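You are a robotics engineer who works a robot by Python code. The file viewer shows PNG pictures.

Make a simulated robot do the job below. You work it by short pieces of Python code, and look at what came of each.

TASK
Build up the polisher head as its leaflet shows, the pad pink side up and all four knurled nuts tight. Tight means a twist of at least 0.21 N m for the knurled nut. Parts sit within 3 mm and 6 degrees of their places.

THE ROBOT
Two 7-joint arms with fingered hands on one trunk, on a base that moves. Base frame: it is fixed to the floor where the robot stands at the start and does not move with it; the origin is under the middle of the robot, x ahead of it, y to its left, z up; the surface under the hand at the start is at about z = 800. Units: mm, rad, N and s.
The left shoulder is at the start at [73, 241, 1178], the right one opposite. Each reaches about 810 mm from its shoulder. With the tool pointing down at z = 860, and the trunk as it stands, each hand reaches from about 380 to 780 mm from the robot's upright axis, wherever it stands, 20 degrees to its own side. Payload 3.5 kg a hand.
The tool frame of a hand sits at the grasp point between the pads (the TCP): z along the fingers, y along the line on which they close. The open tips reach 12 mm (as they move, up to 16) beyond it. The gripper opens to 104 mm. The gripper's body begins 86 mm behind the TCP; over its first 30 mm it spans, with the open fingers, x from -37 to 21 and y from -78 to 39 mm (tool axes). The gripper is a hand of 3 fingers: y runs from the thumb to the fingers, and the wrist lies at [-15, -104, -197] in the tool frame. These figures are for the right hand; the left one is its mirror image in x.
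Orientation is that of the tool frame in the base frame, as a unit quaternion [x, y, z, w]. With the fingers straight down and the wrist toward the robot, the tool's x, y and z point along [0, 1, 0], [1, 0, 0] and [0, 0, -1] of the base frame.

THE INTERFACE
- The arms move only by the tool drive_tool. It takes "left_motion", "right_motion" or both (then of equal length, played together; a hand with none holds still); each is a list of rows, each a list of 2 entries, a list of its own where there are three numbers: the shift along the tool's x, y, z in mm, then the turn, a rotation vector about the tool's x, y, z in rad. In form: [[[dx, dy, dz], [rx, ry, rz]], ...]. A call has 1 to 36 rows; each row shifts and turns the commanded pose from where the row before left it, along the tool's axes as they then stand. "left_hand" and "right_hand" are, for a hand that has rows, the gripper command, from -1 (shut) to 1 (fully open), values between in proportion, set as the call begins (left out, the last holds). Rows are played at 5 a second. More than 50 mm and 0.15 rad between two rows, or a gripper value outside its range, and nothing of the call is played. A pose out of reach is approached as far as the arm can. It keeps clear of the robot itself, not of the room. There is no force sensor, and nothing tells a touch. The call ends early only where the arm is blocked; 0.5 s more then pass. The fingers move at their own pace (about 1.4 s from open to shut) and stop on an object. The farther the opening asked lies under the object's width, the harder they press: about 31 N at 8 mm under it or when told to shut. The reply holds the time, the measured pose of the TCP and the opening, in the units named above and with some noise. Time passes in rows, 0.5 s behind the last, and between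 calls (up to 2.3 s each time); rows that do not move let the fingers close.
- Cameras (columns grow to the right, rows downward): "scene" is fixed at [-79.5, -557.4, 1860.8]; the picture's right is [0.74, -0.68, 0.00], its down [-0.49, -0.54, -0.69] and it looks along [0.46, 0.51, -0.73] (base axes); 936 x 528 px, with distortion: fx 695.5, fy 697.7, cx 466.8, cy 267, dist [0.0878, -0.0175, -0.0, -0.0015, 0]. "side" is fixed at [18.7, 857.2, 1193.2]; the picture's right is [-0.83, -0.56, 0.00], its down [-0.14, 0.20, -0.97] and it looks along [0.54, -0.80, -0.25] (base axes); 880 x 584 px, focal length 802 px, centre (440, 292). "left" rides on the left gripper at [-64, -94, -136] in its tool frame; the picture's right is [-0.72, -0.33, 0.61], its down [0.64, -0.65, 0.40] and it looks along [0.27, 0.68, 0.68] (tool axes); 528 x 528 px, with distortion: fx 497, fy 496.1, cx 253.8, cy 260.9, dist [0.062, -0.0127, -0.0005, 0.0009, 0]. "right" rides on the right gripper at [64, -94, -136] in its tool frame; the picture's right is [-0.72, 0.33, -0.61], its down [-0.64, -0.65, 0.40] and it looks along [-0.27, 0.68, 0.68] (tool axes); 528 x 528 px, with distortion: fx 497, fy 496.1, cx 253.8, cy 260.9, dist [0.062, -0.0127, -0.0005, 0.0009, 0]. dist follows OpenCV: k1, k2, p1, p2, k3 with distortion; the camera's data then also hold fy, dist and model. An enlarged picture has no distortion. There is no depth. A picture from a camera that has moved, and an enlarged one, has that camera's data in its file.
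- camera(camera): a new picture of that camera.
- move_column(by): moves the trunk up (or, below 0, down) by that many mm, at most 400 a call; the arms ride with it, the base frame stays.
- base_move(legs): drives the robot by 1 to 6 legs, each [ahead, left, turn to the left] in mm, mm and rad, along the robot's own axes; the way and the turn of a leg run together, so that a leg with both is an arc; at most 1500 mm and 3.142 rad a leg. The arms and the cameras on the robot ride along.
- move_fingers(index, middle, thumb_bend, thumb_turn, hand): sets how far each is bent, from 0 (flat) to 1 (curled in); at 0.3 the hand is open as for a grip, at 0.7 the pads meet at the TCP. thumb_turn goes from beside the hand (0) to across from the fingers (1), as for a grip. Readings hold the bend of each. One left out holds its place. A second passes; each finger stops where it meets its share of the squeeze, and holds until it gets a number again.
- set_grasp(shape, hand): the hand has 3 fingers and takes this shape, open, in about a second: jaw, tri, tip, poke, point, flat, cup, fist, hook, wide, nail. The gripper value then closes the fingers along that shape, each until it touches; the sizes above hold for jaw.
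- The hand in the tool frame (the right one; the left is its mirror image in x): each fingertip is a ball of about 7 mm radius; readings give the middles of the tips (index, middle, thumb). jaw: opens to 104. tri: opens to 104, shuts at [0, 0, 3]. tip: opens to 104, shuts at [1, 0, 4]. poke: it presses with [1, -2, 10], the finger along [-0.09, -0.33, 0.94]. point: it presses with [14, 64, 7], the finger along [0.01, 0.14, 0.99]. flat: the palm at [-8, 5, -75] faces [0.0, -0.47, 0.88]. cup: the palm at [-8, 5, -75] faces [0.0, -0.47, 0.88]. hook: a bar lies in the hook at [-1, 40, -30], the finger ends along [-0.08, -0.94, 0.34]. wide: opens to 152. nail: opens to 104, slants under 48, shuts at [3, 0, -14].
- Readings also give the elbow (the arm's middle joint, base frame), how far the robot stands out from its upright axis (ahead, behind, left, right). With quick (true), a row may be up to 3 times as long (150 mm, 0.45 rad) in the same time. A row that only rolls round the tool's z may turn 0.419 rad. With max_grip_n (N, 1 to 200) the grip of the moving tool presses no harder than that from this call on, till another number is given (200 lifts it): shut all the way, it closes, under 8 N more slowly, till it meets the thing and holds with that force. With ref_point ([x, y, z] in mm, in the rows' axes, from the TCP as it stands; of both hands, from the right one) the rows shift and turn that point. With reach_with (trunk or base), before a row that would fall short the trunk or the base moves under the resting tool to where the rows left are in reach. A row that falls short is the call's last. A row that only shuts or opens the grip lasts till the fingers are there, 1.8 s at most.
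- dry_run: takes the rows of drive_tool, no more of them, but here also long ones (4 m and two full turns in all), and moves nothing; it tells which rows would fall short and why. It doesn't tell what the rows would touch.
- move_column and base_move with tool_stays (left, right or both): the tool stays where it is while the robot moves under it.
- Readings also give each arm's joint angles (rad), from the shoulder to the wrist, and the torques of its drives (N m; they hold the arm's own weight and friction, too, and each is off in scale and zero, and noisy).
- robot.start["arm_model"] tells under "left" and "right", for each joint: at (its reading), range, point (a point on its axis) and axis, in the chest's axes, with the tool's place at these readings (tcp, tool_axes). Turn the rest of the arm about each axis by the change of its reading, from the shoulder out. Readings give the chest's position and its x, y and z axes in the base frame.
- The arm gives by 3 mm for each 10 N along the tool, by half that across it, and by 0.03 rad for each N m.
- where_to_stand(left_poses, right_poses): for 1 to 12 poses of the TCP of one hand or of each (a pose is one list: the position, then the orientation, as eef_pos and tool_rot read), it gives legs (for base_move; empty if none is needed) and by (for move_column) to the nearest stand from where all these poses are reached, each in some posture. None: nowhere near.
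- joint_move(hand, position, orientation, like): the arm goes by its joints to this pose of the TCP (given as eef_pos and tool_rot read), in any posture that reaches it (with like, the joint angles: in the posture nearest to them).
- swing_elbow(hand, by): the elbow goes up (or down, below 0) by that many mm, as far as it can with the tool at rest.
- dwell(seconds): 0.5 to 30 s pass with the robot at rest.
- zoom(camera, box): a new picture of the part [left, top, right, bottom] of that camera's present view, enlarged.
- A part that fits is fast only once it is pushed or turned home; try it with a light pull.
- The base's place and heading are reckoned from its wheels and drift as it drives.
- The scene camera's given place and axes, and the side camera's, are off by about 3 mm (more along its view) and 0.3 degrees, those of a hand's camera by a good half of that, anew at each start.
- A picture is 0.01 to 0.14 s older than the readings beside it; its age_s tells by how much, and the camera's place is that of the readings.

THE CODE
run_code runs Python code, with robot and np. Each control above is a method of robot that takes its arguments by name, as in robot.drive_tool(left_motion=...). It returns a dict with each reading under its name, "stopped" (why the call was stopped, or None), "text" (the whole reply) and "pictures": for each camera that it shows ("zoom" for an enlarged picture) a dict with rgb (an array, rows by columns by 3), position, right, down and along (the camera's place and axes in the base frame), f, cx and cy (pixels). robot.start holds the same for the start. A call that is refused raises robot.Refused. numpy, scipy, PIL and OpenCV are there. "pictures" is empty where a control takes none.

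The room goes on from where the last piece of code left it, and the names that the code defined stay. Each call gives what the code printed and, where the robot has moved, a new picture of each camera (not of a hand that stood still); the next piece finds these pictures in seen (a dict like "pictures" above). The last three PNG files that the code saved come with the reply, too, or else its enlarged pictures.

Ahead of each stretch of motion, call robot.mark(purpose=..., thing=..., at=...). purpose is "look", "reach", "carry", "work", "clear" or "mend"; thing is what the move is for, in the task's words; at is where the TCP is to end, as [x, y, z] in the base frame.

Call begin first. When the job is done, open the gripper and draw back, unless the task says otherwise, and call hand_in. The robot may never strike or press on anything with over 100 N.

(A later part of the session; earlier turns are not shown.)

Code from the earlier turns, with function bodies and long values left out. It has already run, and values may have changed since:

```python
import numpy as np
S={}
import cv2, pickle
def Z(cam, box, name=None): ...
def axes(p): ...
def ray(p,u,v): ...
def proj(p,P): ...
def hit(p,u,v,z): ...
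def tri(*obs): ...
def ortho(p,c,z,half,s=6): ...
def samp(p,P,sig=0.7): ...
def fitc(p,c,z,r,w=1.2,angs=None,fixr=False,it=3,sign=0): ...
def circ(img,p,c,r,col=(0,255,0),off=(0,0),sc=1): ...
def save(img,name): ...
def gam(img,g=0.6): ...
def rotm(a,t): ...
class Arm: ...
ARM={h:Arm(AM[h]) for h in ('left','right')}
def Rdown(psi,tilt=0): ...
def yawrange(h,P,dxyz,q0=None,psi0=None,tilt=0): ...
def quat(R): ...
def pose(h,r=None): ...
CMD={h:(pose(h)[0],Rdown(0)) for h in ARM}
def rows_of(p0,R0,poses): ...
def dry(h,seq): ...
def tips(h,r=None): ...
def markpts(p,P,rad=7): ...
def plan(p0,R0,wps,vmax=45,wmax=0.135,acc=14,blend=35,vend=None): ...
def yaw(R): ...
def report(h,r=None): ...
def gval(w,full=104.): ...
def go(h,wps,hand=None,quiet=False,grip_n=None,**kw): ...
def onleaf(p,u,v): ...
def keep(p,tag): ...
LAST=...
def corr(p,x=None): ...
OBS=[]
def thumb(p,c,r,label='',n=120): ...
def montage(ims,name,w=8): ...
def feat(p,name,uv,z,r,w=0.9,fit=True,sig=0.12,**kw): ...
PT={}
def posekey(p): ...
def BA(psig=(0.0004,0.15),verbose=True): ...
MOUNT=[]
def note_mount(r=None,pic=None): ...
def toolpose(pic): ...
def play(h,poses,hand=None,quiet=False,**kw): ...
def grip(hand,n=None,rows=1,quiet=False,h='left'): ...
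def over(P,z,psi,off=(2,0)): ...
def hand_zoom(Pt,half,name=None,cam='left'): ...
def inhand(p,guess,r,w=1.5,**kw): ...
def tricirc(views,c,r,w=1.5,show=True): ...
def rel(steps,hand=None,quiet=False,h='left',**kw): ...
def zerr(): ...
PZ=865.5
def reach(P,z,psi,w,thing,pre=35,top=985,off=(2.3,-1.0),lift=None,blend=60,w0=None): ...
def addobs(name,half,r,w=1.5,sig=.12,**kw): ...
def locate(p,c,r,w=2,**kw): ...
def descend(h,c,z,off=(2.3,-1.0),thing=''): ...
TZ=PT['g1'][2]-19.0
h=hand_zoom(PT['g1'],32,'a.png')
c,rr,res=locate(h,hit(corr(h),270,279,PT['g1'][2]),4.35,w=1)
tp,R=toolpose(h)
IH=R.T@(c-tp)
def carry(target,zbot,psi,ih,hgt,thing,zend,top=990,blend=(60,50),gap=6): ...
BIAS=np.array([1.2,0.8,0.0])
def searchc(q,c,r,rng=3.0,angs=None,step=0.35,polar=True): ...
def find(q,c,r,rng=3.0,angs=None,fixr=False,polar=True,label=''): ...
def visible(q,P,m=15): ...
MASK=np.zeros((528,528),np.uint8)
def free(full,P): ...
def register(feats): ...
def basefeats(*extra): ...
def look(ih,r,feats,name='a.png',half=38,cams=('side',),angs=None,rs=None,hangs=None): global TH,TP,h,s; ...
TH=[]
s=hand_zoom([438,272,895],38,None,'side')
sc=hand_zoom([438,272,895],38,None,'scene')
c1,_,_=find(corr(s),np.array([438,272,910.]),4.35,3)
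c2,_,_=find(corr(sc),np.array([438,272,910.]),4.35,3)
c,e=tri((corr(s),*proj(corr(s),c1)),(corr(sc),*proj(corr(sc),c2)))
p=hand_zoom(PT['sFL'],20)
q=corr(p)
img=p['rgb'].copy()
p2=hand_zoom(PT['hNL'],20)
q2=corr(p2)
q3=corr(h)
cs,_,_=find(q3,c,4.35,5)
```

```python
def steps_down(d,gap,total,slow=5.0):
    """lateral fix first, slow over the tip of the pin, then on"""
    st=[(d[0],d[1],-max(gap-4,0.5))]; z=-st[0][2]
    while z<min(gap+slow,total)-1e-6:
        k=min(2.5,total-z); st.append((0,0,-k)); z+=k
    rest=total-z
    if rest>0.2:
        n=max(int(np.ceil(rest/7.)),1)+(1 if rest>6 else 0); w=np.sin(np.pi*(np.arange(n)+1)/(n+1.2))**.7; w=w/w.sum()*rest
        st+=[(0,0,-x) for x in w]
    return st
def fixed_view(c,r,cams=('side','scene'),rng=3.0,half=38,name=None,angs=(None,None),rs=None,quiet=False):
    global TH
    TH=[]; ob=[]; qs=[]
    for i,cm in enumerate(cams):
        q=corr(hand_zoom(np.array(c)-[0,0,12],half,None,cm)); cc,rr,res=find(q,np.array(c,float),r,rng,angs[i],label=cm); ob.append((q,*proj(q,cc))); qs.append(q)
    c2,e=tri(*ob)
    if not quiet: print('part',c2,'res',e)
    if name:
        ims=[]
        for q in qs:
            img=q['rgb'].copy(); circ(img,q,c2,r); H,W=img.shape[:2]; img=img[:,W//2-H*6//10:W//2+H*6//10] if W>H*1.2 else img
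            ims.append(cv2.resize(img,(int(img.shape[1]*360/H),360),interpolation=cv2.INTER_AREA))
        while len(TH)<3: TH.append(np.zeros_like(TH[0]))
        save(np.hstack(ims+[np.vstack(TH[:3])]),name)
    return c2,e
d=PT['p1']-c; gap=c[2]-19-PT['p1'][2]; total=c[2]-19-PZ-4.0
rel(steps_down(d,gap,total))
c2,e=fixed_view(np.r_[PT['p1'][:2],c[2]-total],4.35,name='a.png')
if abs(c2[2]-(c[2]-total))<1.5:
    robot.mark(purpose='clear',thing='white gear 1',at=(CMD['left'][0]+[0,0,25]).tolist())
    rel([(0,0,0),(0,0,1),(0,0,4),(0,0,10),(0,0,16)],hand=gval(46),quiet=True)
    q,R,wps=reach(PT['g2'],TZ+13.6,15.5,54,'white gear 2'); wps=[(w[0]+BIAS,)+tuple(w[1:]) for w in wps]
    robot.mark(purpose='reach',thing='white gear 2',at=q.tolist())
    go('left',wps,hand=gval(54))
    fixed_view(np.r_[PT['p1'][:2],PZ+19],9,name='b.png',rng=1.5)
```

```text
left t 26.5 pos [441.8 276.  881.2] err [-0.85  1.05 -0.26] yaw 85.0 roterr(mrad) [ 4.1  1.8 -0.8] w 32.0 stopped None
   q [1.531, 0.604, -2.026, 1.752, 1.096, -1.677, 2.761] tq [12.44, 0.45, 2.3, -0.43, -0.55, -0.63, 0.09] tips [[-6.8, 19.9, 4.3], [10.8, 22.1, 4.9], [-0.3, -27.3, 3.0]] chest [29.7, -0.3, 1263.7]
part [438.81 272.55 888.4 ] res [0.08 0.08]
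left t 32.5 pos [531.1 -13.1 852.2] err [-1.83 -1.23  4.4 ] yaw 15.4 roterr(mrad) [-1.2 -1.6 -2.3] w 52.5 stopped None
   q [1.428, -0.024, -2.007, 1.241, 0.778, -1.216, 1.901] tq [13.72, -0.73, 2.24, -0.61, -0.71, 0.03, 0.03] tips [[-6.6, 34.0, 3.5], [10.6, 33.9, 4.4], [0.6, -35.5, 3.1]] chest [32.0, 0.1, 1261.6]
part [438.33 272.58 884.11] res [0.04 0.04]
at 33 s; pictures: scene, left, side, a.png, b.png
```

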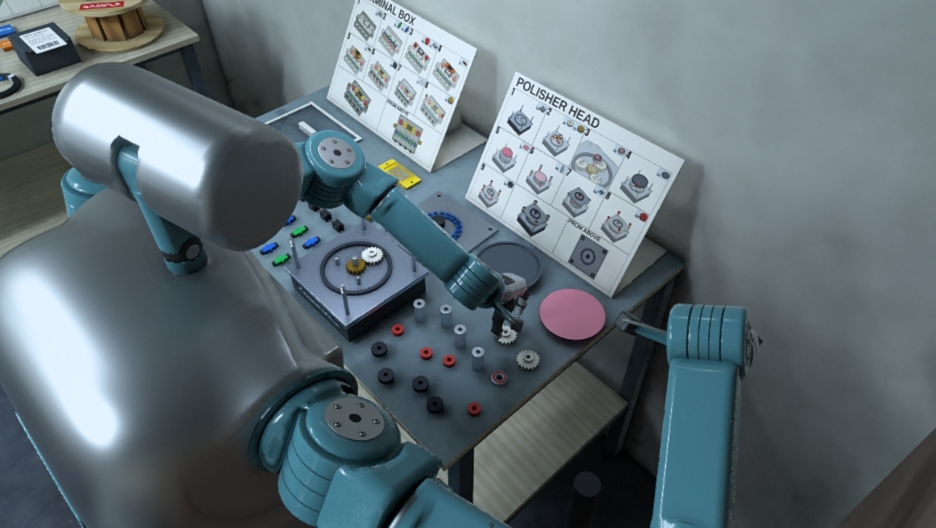

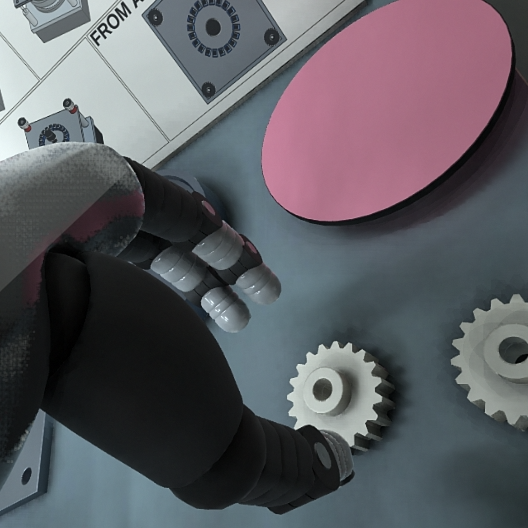

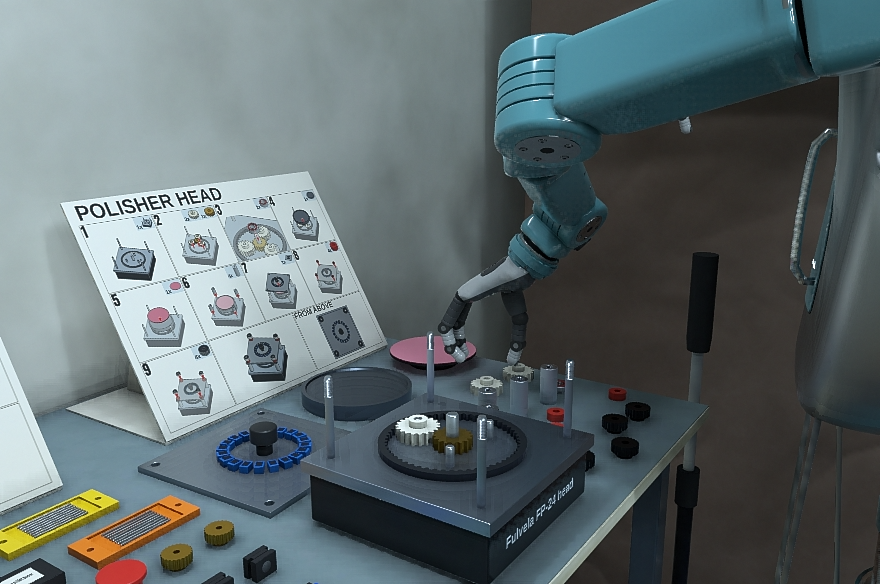

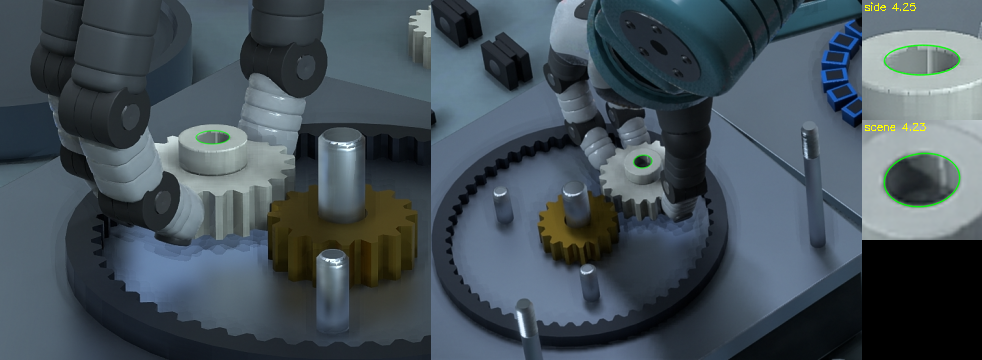

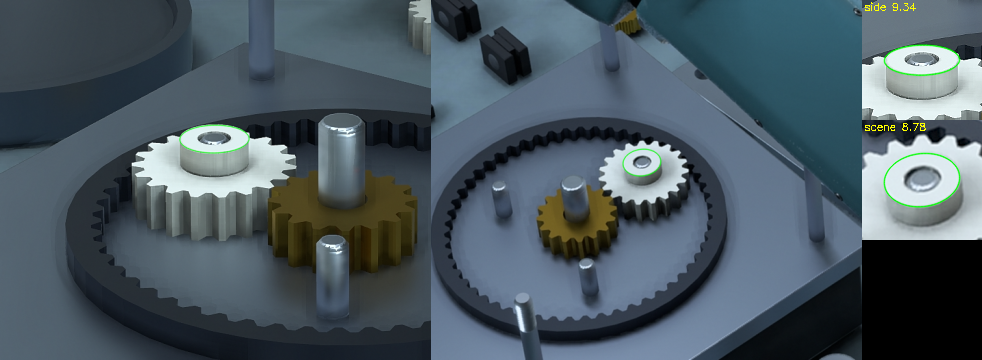

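```python
PZ=865.15
def register(feats,rng=3.0):
    full=dict(robot.camera(camera='left')['pictures']['left']); full['cam']='left'; fq=corr(full); rows=[];rhs=[];out=[]
    for nm,v in feats.items():
        c,r=np.array(v[0],float),v[1]; an=np.arange(0,360,3); th=np.radians(an); ring=c+r*np.stack([np.cos(th),np.sin(th),0*th],1); ok=free(fq,ring) if len(v)<3 else np.ones(len(an),bool)
        if (r<12 and not ok.all()) or ok.mean()<0.25: continue
        p=hand_zoom(ring[ok].mean(0),max(12,np.ptp(ring[ok],axis=0).max()*.62)); q=corr(p); ok&=visible(q,ring,6)
        c0=c+0
        if nm[0]=='s' and nm[1]!='p': cc,rr,res=find(q,c+[0,0,.6],r,1.9,an[ok],fixr=True,label=nm)
        else: cc,rr,res=find(q,c,r,rng,an[ok],fixr=True,polar=r<12 or nm=='pad',label=nm)
        if res>0.2 and r<12: continue
        o,d=ray(q,*proj(q,cc)); M=np.eye(3)-np.outer(d,d); w=1/(0.1+0.001*np.linalg.norm(c-o)+res+(0.3 if r>12 else 0))
        rows.append(M*w); rhs.append(M@(c-o)*w); out.append((nm,M,c-o,round(res,2)))
    rows.append(np.eye(3)/1.2); rhs.append(np.zeros(3)); t=np.linalg.lstsq(np.vstack(rows),np.concatenate(rhs),rcond=None)[0]
    print('register',t,[(n,float(np.linalg.norm(M@(v-t)).round(2)),float(res)) for n,M,v,res in out]); return t
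TH=[]; t=register({'g2':(PT['g2'],4.35,1),'g3':(PT['g3'],4.35,1),'pad':(PT['pad'],63),'hNR':(PT['hNR'],4.9,1)})
h=hand_zoom(PT['g2'],40); tp,R=toolpose(h); print('cam-derived',tp,'registered',tp+t,'reading',pose('left')[0],'cmd',CMD['left'][0])
montage(TH,'a.png')
def fkpos(r=None):
    r=r or LAST; p,R=ARM['left'].fk(r['left_joint angles']); C=np.array(r['chest axes']).T; return np.array(r['chest position'])+C@p
print('fk',fkpos())
s=hand_zoom(tp,45,None,'side'); save(markpts(corr(s),tp+t+np.array(LAST['left_fingertips'])@R.T),'b.png')
```

```text
register [ 0.18  0.41 -0.36] [('g2', 0.07, 0.04), ('g3', 0.09, 0.05), ('pad', 0.03, 0.12), ('hNR', 0.1, 0.06)]
cam-derived [530.65 -12.99 852.23] registered [530.83 -12.58 851.87] reading [531.1 -13.1 852.2] cmd [532.93 -11.87 847.8 ]
fk [531.57 -12.87 852.31]
at 33 s; pictures: a.png, b.png
```

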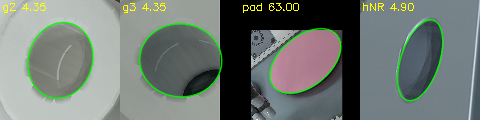

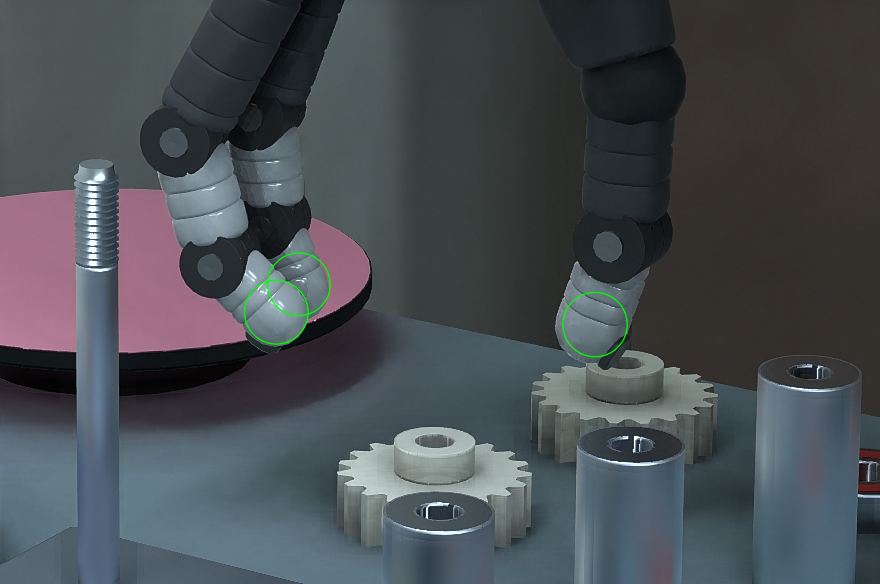

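```python
def descend(tp,c,z,off=(2.3,-1.0),thing=''):
    R=CMD['left'][1]; want=np.array([c[0],c[1],z])-R@np.array([off[0],off[1],0]); d=want-tp
    print('descend by',d); CMD['left']=(np.array(tp,float),R); q=want
    robot.mark(purpose='reach',thing=thing,at=q.tolist())
    go('left',[(q+[0,0,min(20,-d[2]*.6)],R,8),(q,R)],acc=9,vend=6,quiet=True)
def held(c,r,feats,rng=4.5,name='a.png',hangs=None):
    """after the grip, the part still stands on the table: where is it in the hand"""
    global TH,h
    TH=[]; t=register(feats); h=hand_zoom(c,32); tp,R=toolpose(h); q=corr(h); q['position']=q['position']+t; tp=tp+t
    cc,rr,res=find(q,np.array(c),r,rng,hangs,label='held'); ih=R.T@(cc-tp); print('held',cc,round(rr,2),round(res,2),'tool',tp,'err',tp-CMD['left'][0],'inhand',ih)
    img=h['rgb'].copy(); circ(img,q,cc,r); img=cv2.resize(img,(360,360),interpolation=cv2.INTER_AREA); T=TH[-3:]
    while len(T)<3: T.append(np.zeros_like(T[0]))
    save(np.hstack([img,np.vstack(T)]),name); CMD['left']=(tp,CMD['left'][1]); return ih
descend(tp+t,PT['g2'],TZ+13.8,thing='white gear 2')
grip(-1,15)
IH=held(PT['g2'],4.35,{'g3':(PT['g3'],4.35,1),'pad':(PT['pad'],63)})
```

```text
descend by [  0.91  -0.09 -38.87]
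left t 34.4 pos [531.5 -13.1 812.3] err [-0.23 -0.43 -0.7 ] yaw 15.3 roterr(mrad) [-1.6  1.2 -3.9] w 39.9 stopped None
   q [1.257, -0.037, -1.892, 1.1, 0.623, -1.196, 1.812] tq [13.07, -0.78, 1.75, 0.19, -0.39, -0.03, 0.03] tips [[-4.9, 26.5, 3.9], [10.6, 25.0, 4.4], [-0.4, -30.0, 3.0]] chest [31.7, 0.1, 1261.5]
register [-0.32  0.97 -0.36] [('g3', 0.13, 0.06), ('pad', 0.53, 0.16)]
held [530.23 -10.19 818.2 ] 4.41 0.04 tool [532.24 -13.04 812.77] err [ 0.51 -0.38 -0.23] inhand [ 3.27 -1.18 -5.43]
at 34 s; pictures: scene, left, side, a.png
```

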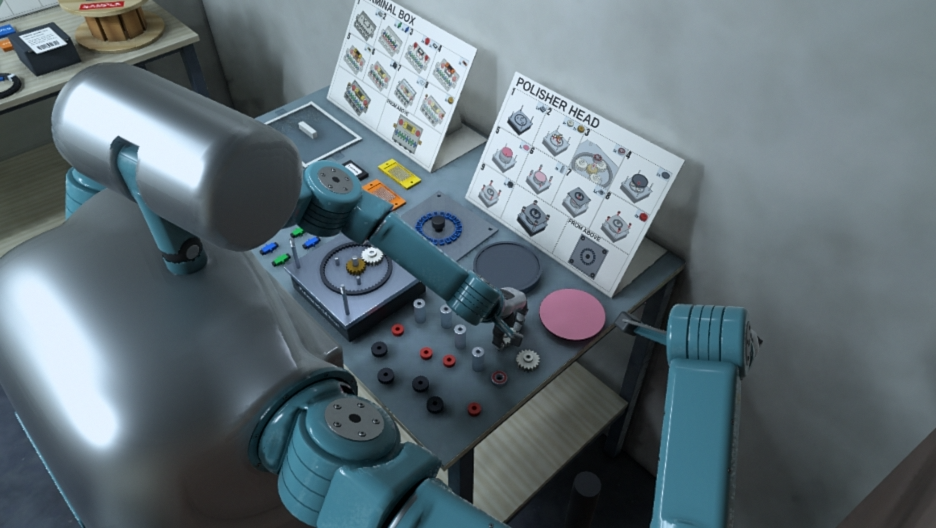

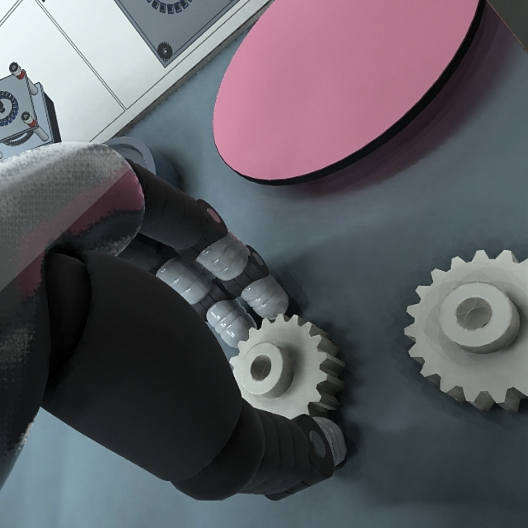

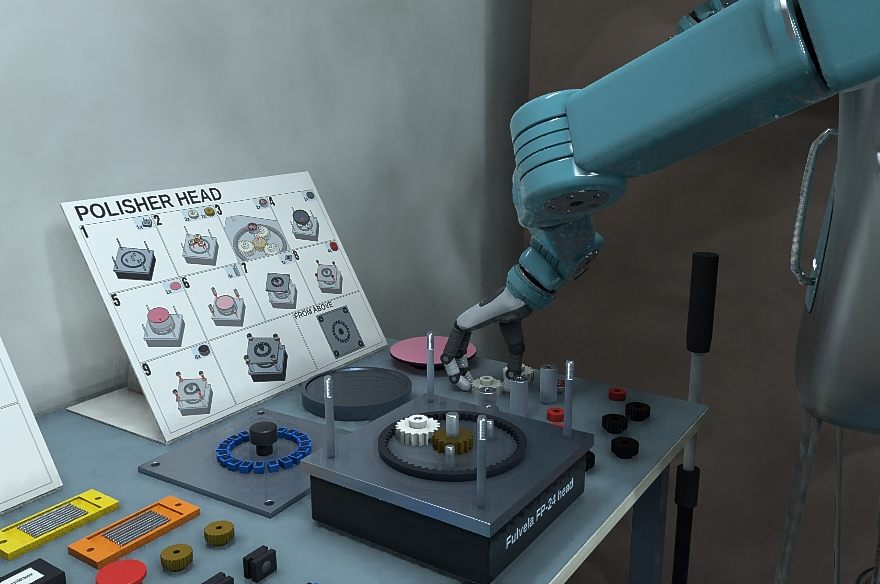

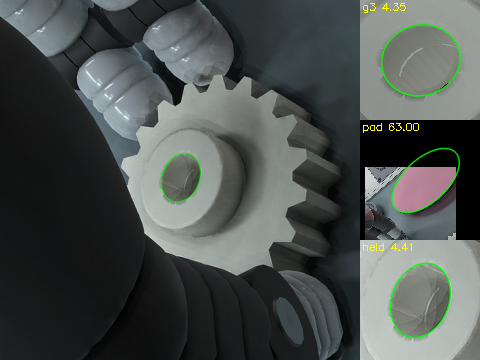

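```python
grip(-1,15)
IH=held(PT['g2'],4.35,{'g3':(PT['g3'],4.35,1),'pad':(PT['pad'],63)})
```

```text
left t 35.2 pos [531.9 -12.6 812.1] err [-0.34  0.44 -0.67] yaw 15.4 roterr(mrad) [-1.2 -1.6 -2.3] w 32.2 stopped None
   q [1.257, -0.037, -1.894, 1.1, 0.62, -1.196, 1.813] tq [12.31, -1.95, 1.7, -0.17, -0.26, 0.03, 0.06] tips [[-5.0, 19.9, 4.1], [10.4, 21.8, 3.5], [0.7, -27.2, 3.1]] chest [31.8, 0.1, 1261.5]
register [-0.21  1.22 -0.3 ] [('g3', 0.13, 0.06), ('pad', 0.4, 0.13)]
held [530.77  -9.52 818.2 ] 4.4 0.05 tool [532.62 -12.56 812.46] err [ 0.38  0.48 -0.31] inhand [ 3.41 -0.97 -5.75]
at 35 s; pictures: scene, left, side, a.png
```

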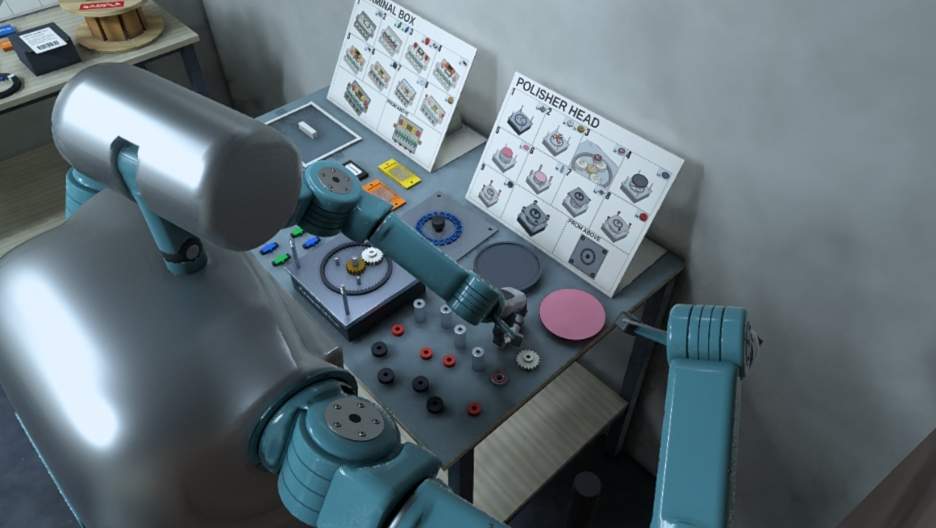

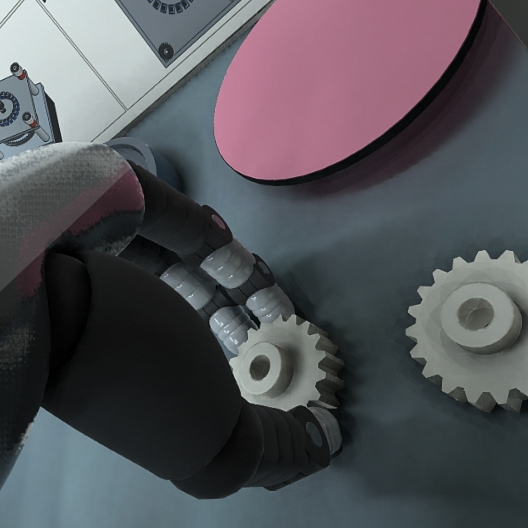

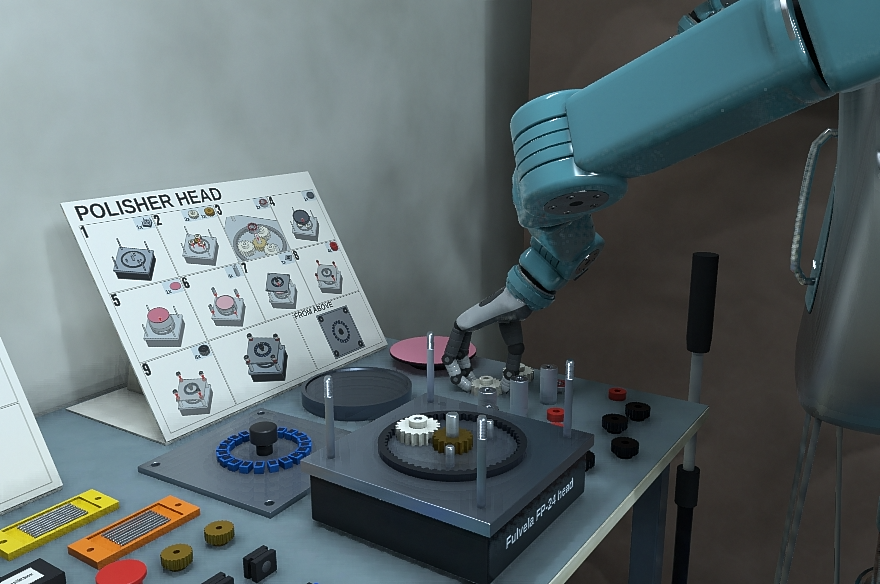

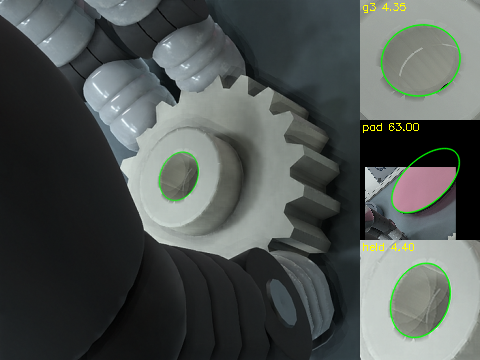

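```python
BIAS=np.zeros(3)
carry(PT['p2'],PT['p2'][2],20,IH,19,'white gear 2',882)
g=pose('left')[0]+CMD['left'][1]@IH
c,e=fixed_view(g,4.35,name='b.png'); print('to pin',PT['p2']-c)
c_=look(IH,4.35,basefeats('hNL','hFL'))
```

```text
left t 38.8 pos [380.9 302.5 900.6] err [-0.34 -1.   -2.88] yaw 19.8 roterr(mrad) [ 6.2  5.4 -3.7] w 31.0 stopped None
   q [1.393, 1.215, -1.962, 2.33, 0.36, -1.286, 1.813] tq [7.42, 1.43, 2.48, 1.48, -0.71, 0.05, 0.09] tips [[-5.0, 19.9, 4.1], [10.4, 21.8, 3.5], [-0.1, -26.2, 3.0]] chest [32.1, 0.1, 1261.8]
part [379.05 306.92 907.76] res [0.01 0.01]
to pin [  0.12  -0.55 -23.53]
register [-0.11  0.25  0.04] [('ring', 0.13, 0.08), ('hFL', 0.22, 0.11)]
part [379.04 307.   907.84] res [0.1 0.1] inhand [ 3.19 -1.58 -6.85] hand only [379.67 307.87 906.74] tool err [ 0.32  1.06 -2.51]
at 39 s; pictures: scene, left, side, b.png, a.png
```

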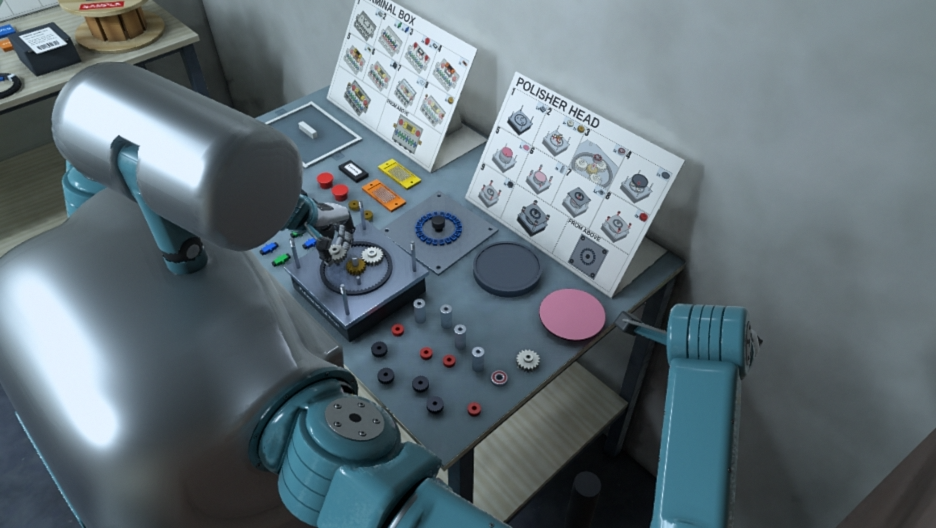

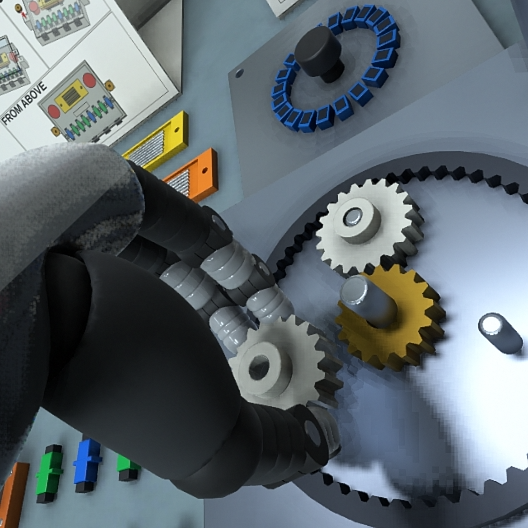

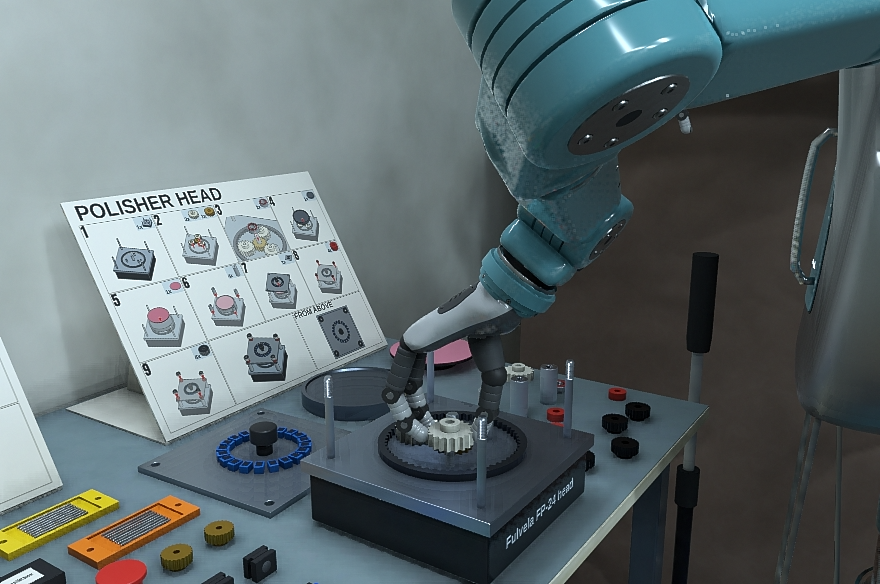

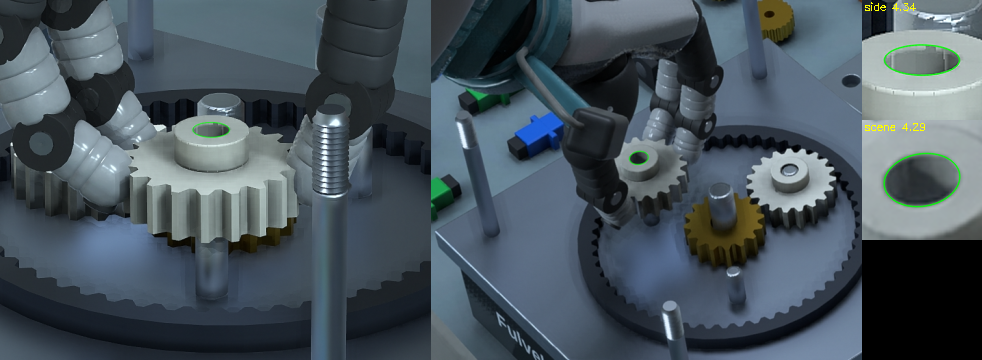

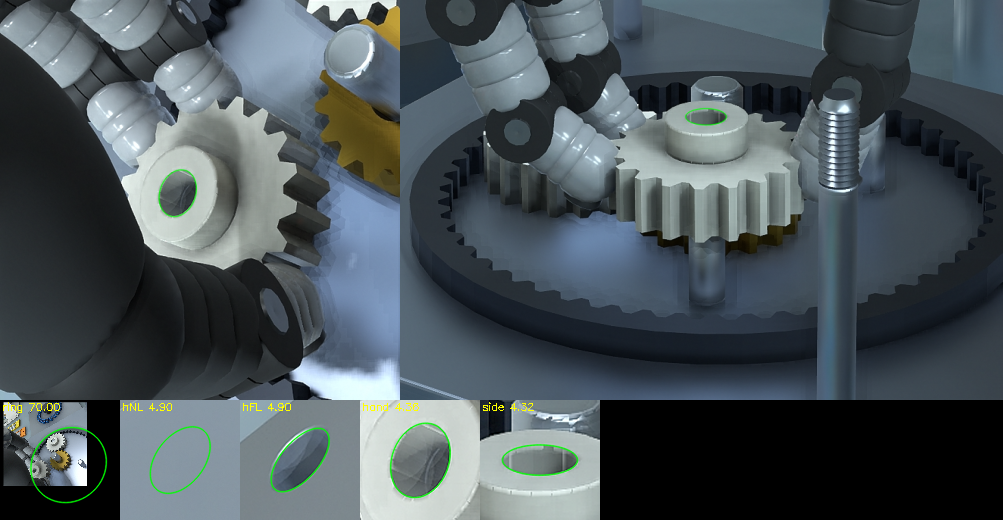

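```python
def rebase(tp=None):
    if tp is None:
        p=dict(robot.camera(camera='left')['pictures']['left']); tp=(toolpose(p)[0]+pose('left')[0])/2
    CMD['left']=(np.array(tp),CMD['left'][1])
def release(w,thing,up=(0,1,4,10,16),wait=1):
    robot.mark(purpose='clear',thing=thing,at=(CMD['left'][0]+[0,0,sum(up)]).tolist())
    rel([(0,0,0)]*wait+[(0,0,u) for u in up],hand=gval(w),quiet=True)
def approach(P,z,psi,w,thing,pre=35,top=985,off=(2.3,-1.0),full=104.,**kw):
    q,R,wps=reach(P,z,psi,w,thing,pre,top,off,**kw)
    d=dry('left',[x[:2] for x in wps]+[(q,R)])
    if 'short' in d['text']: print(d['text']); raise RuntimeError('short')
    robot.mark(purpose='reach',thing=thing,at=q.tolist()); go('left',wps,hand=gval(w,full))
rebase(TP)
d=PT['p2']-c; gap=c[2]-19-PT['p2'][2]; total=c[2]-19-PZ-3.5
rel(steps_down(d,gap,total),quiet=True)
c2,e=fixed_view(np.r_[PT['p2'][:2],c[2]-total],4.35)
if abs(c2[2]-(c[2]-total))<1.5:
    release(45,'white gear 2')
    approach(PT['g3'],TZ+13.8,-15.5,52,'white gear 3')
    fixed_view(np.r_[PT['p2'][:2],PZ+19],9,name='b.png',rng=1.5)
    TH=[]; t=register({'g3':(PT['g3'],4.35,1),'pad':(PT['pad'],63)}); tp=toolpose(hand_zoom(PT['g3'],40))[0]+t; print(tp); montage(TH,'a.png')
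```

```text
part [378.69 306.37 888.48] res [0.19 0.19]
left t 47.1 pos [520.2 -85.5 848. ] err [-0.07 -3.79  0.  ] yaw -15.5 roterr(mrad) [ 0.4  2.8 -0.5] w 50.8 stopped None
   q [1.286, -0.035, -1.805, 1.178, 0.628, -0.986, 1.34] tq [13.62, -1.44, 2.48, 0.72, -0.61, 0.26, 0.13] tips [[-7.3, 33.5, 4.0], [10.5, 32.6, 4.1], [0.3, -33.9, 3.3]] chest [32.0, 0.1, 1261.5]
part [378.83 306.59 884.16] res [0.02 0.02]
register [0.78 0.47 0.6 ] [('g3', 0.08, 0.03)]
[520.23 -84.55 848.99]
at 47 s; pictures: scene, left, side, b.png, a.png
```

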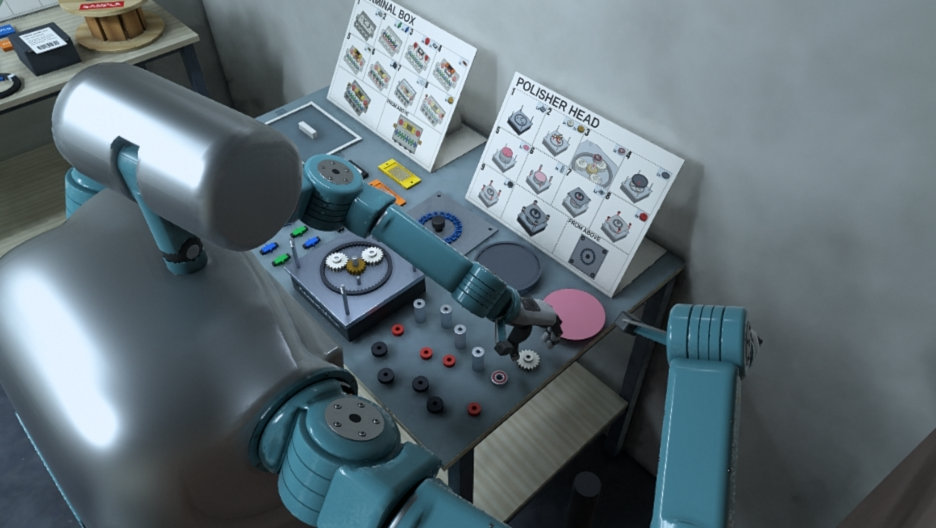

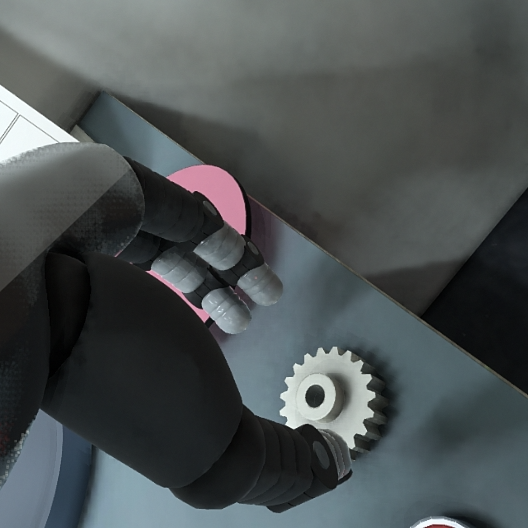

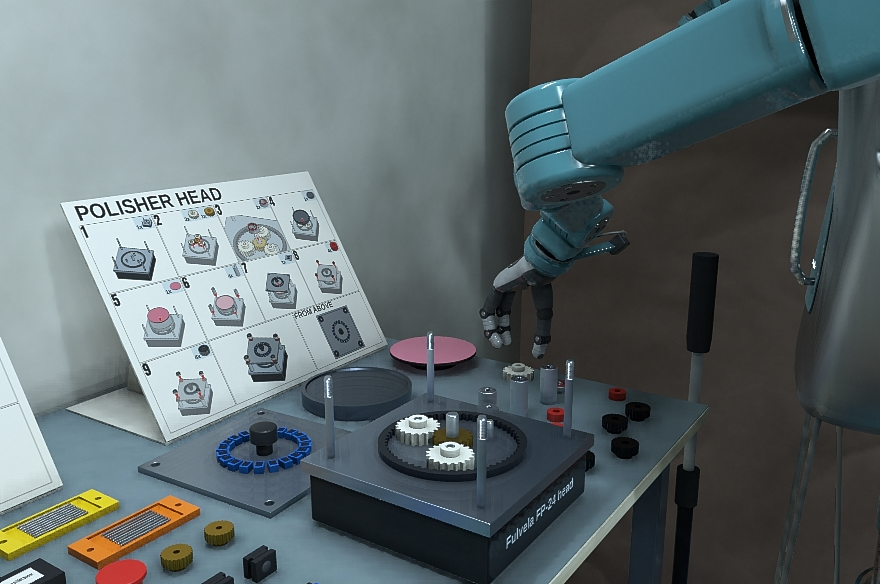

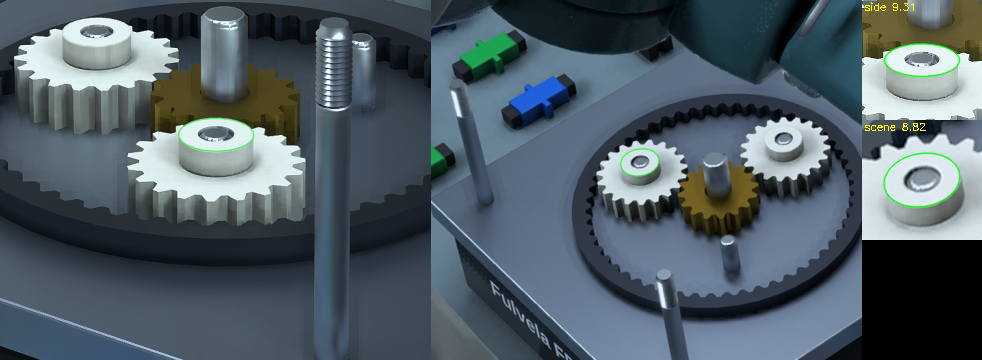

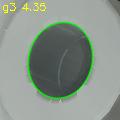

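```python
descend(tp,PT['g3'],TZ+13.6,thing='white gear 3')
r=grip(-1,15,rows=4)
IH=held(PT['g3'],4.35,{})
assert 29<r['left_gripper_width']<35
carry(PT['p3'],PT['p3'][2],-20,IH,19,'white gear 3',882,gap=8)
g=pose('left')[0]+CMD['left'][1]@IH
c,e=fixed_view(g,4.35,name='b.png'); print('to pin',PT['p3']-c)
c_=look(IH,4.35,basefeats())
```

```text
descend by [  0.04   2.83 -36.19]
left t 49.9 pos [519.1 -79.3 812.2] err [-1.17  2.41 -0.6 ] yaw -15.4 roterr(mrad) [-2.4  3.2  1.1] w 34.1 stopped None
   q [1.122, -0.04, -1.665, 1.08, 0.478, -0.963, 1.236] tq [12.86, -2.86, 2.27, 1.36, -0.46, 0.32, 0.08] tips [[-5.4, 23.4, 4.2], [11.5, 24.6, 3.4], [0.5, -24.9, 3.0]] chest [31.7, -0.6, 1260.1]
register [0. 0. 0.] []
held [520.43 -79.39 818.19] 4.4 0.03 tool [518.55 -79.88 812.16] err [-1.72  1.84 -0.64] inhand [ 0.97  1.67 -6.04]
left t 53.6 pos [376.2 236.7 905.8] err [-1.13 -0.9   0.61] yaw -20.2 roterr(mrad) [ 3.3  2.3 -3.6] w 34.1 stopped None
   q [1.005, 1.25, -1.503, 2.321, 0.468, -0.915, 1.042] tq [6.79, 3.66, 2.6, 1.62, -0.45, 0.5, 0.11] tips [[-6.1, 22.3, 4.4], [10.7, 22.9, 4.0], [-0.8, -25.4, 3.0]] chest [31.7, -0.5, 1260.5]
part [378.11 237.91 911.68] res [0.02 0.02]
to pin [  1.12   0.03 -27.45]
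register [ 1.31  0.85 -2.36] [('ring', 1.1, 0.07), ('sFR', 1.47, 0.2), ('sNR', 0.17, 0.03)]
part [378.17 237.39 911.19] res [0.38 0.38] inhand [-0.22  0.11 -8.25] hand only [379.53 237.77 908.97] tool err [ 0.79  0.04 -2.25]
at 54 s; pictures: scene, left, side, b.png, a.png
```

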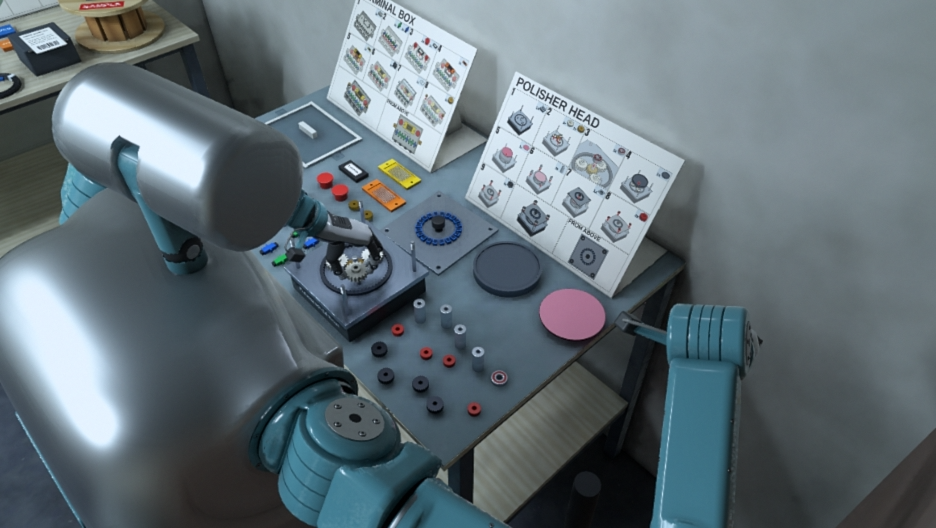

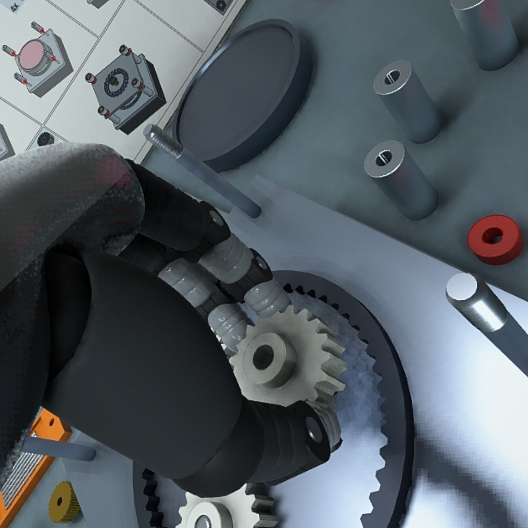

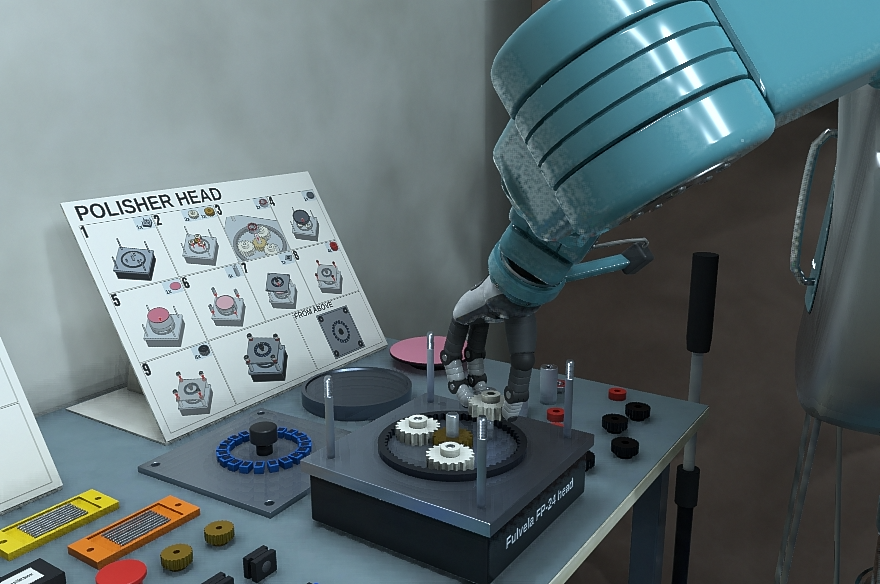

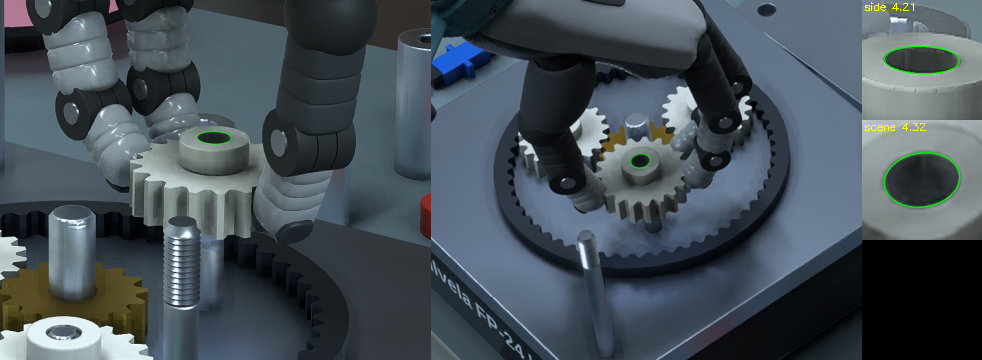

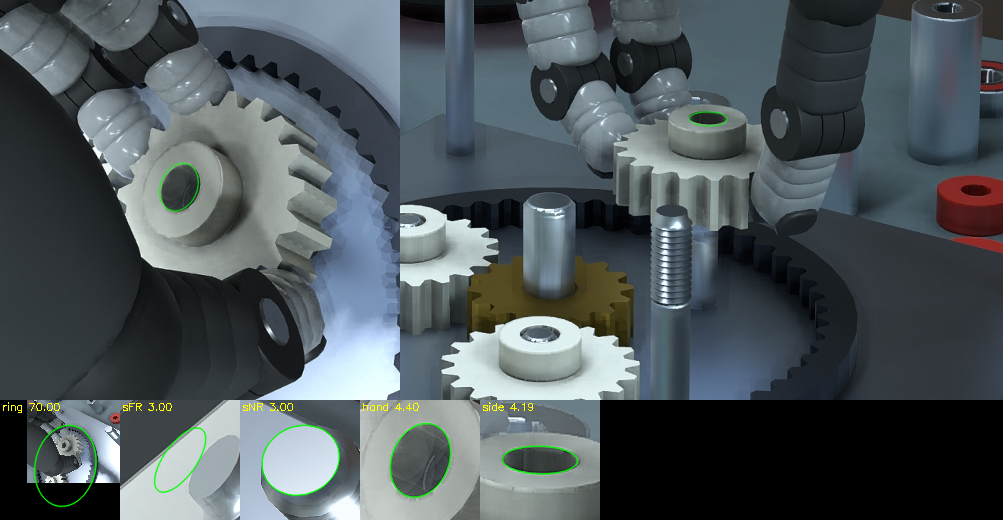

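```python
rebase()
d=PT['p3']-c; gap=c[2]-19-PT['p3'][2]; total=c[2]-19-PZ-4.0
rel(steps_down(d,gap,total),quiet=True)
c2,e=fixed_view(np.r_[PT['p3'][:2],c[2]-total],4.35)
if abs(c2[2]-(c[2]-total))<1.5:
    release(45,'white gear 3')
    PT['brg']=hit(corr(S['g23']),*[o for o in OBS if o['name']=='brg'][0]['uv'],TZ+10)
    approach(PT['brg'],TZ+13.0,-15,44,'bearing')
    fixed_view(np.r_[PT['p3'][:2],PZ+19],9,name='b.png',rng=1.5)
    TH=[]; t=register({'brg':(PT['brg'],12.7,1)},rng=4); h=hand_zoom(PT['brg'],30); tp=toolpose(h)[0]+t; print(tp)
    q=corr(h); q['position']=q['position']+t
    for r_ in (6.2,15.5): print(fitc(q,PT['brg'],PT['brg'][2],r_,w=.9))
    save(np.hstack([h['rgb'],cv2.resize(TH[0],(528,528))]),'a.png')
```

```text
part [379.84 238.12 887.86] res [0.01 0.01]
left t 61.7 pos [457.3 -71.4 845.6] err [ 2.42  1.76 -1.6 ] yaw -14.8 roterr(mrad) [-2.8  0.4  3.6] w 43.3 stopped None
   q [1.077, 0.096, -1.606, 1.503, 0.367, -1.246, 1.337] tq [11.57, -2.57, 2.73, 1.77, -0.58, 0.34, 0.07] tips [[-5.7, 28.8, 3.6], [11.3, 29.0, 4.0], [0.3, -31.2, 2.9]] chest [31.7, -0.6, 1260.1]
part [379.58 238.11 883.99] res [0.22 0.22]
register [ 0.   -0.32 -0.07] [('brg', 0.11, 0.09)]
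[457.88 -71.09 846.49]
(array([454.48, -70.55, 809.2 ]), np.float64(6.363009837727347), np.float64(0.02204524279587326))
(array([454.5 , -70.56, 809.2 ]), np.float64(14.936103798918456), np.float64(0.051126337070383165))
at 62 s; pictures: scene, left, side, b.png, a.png
```

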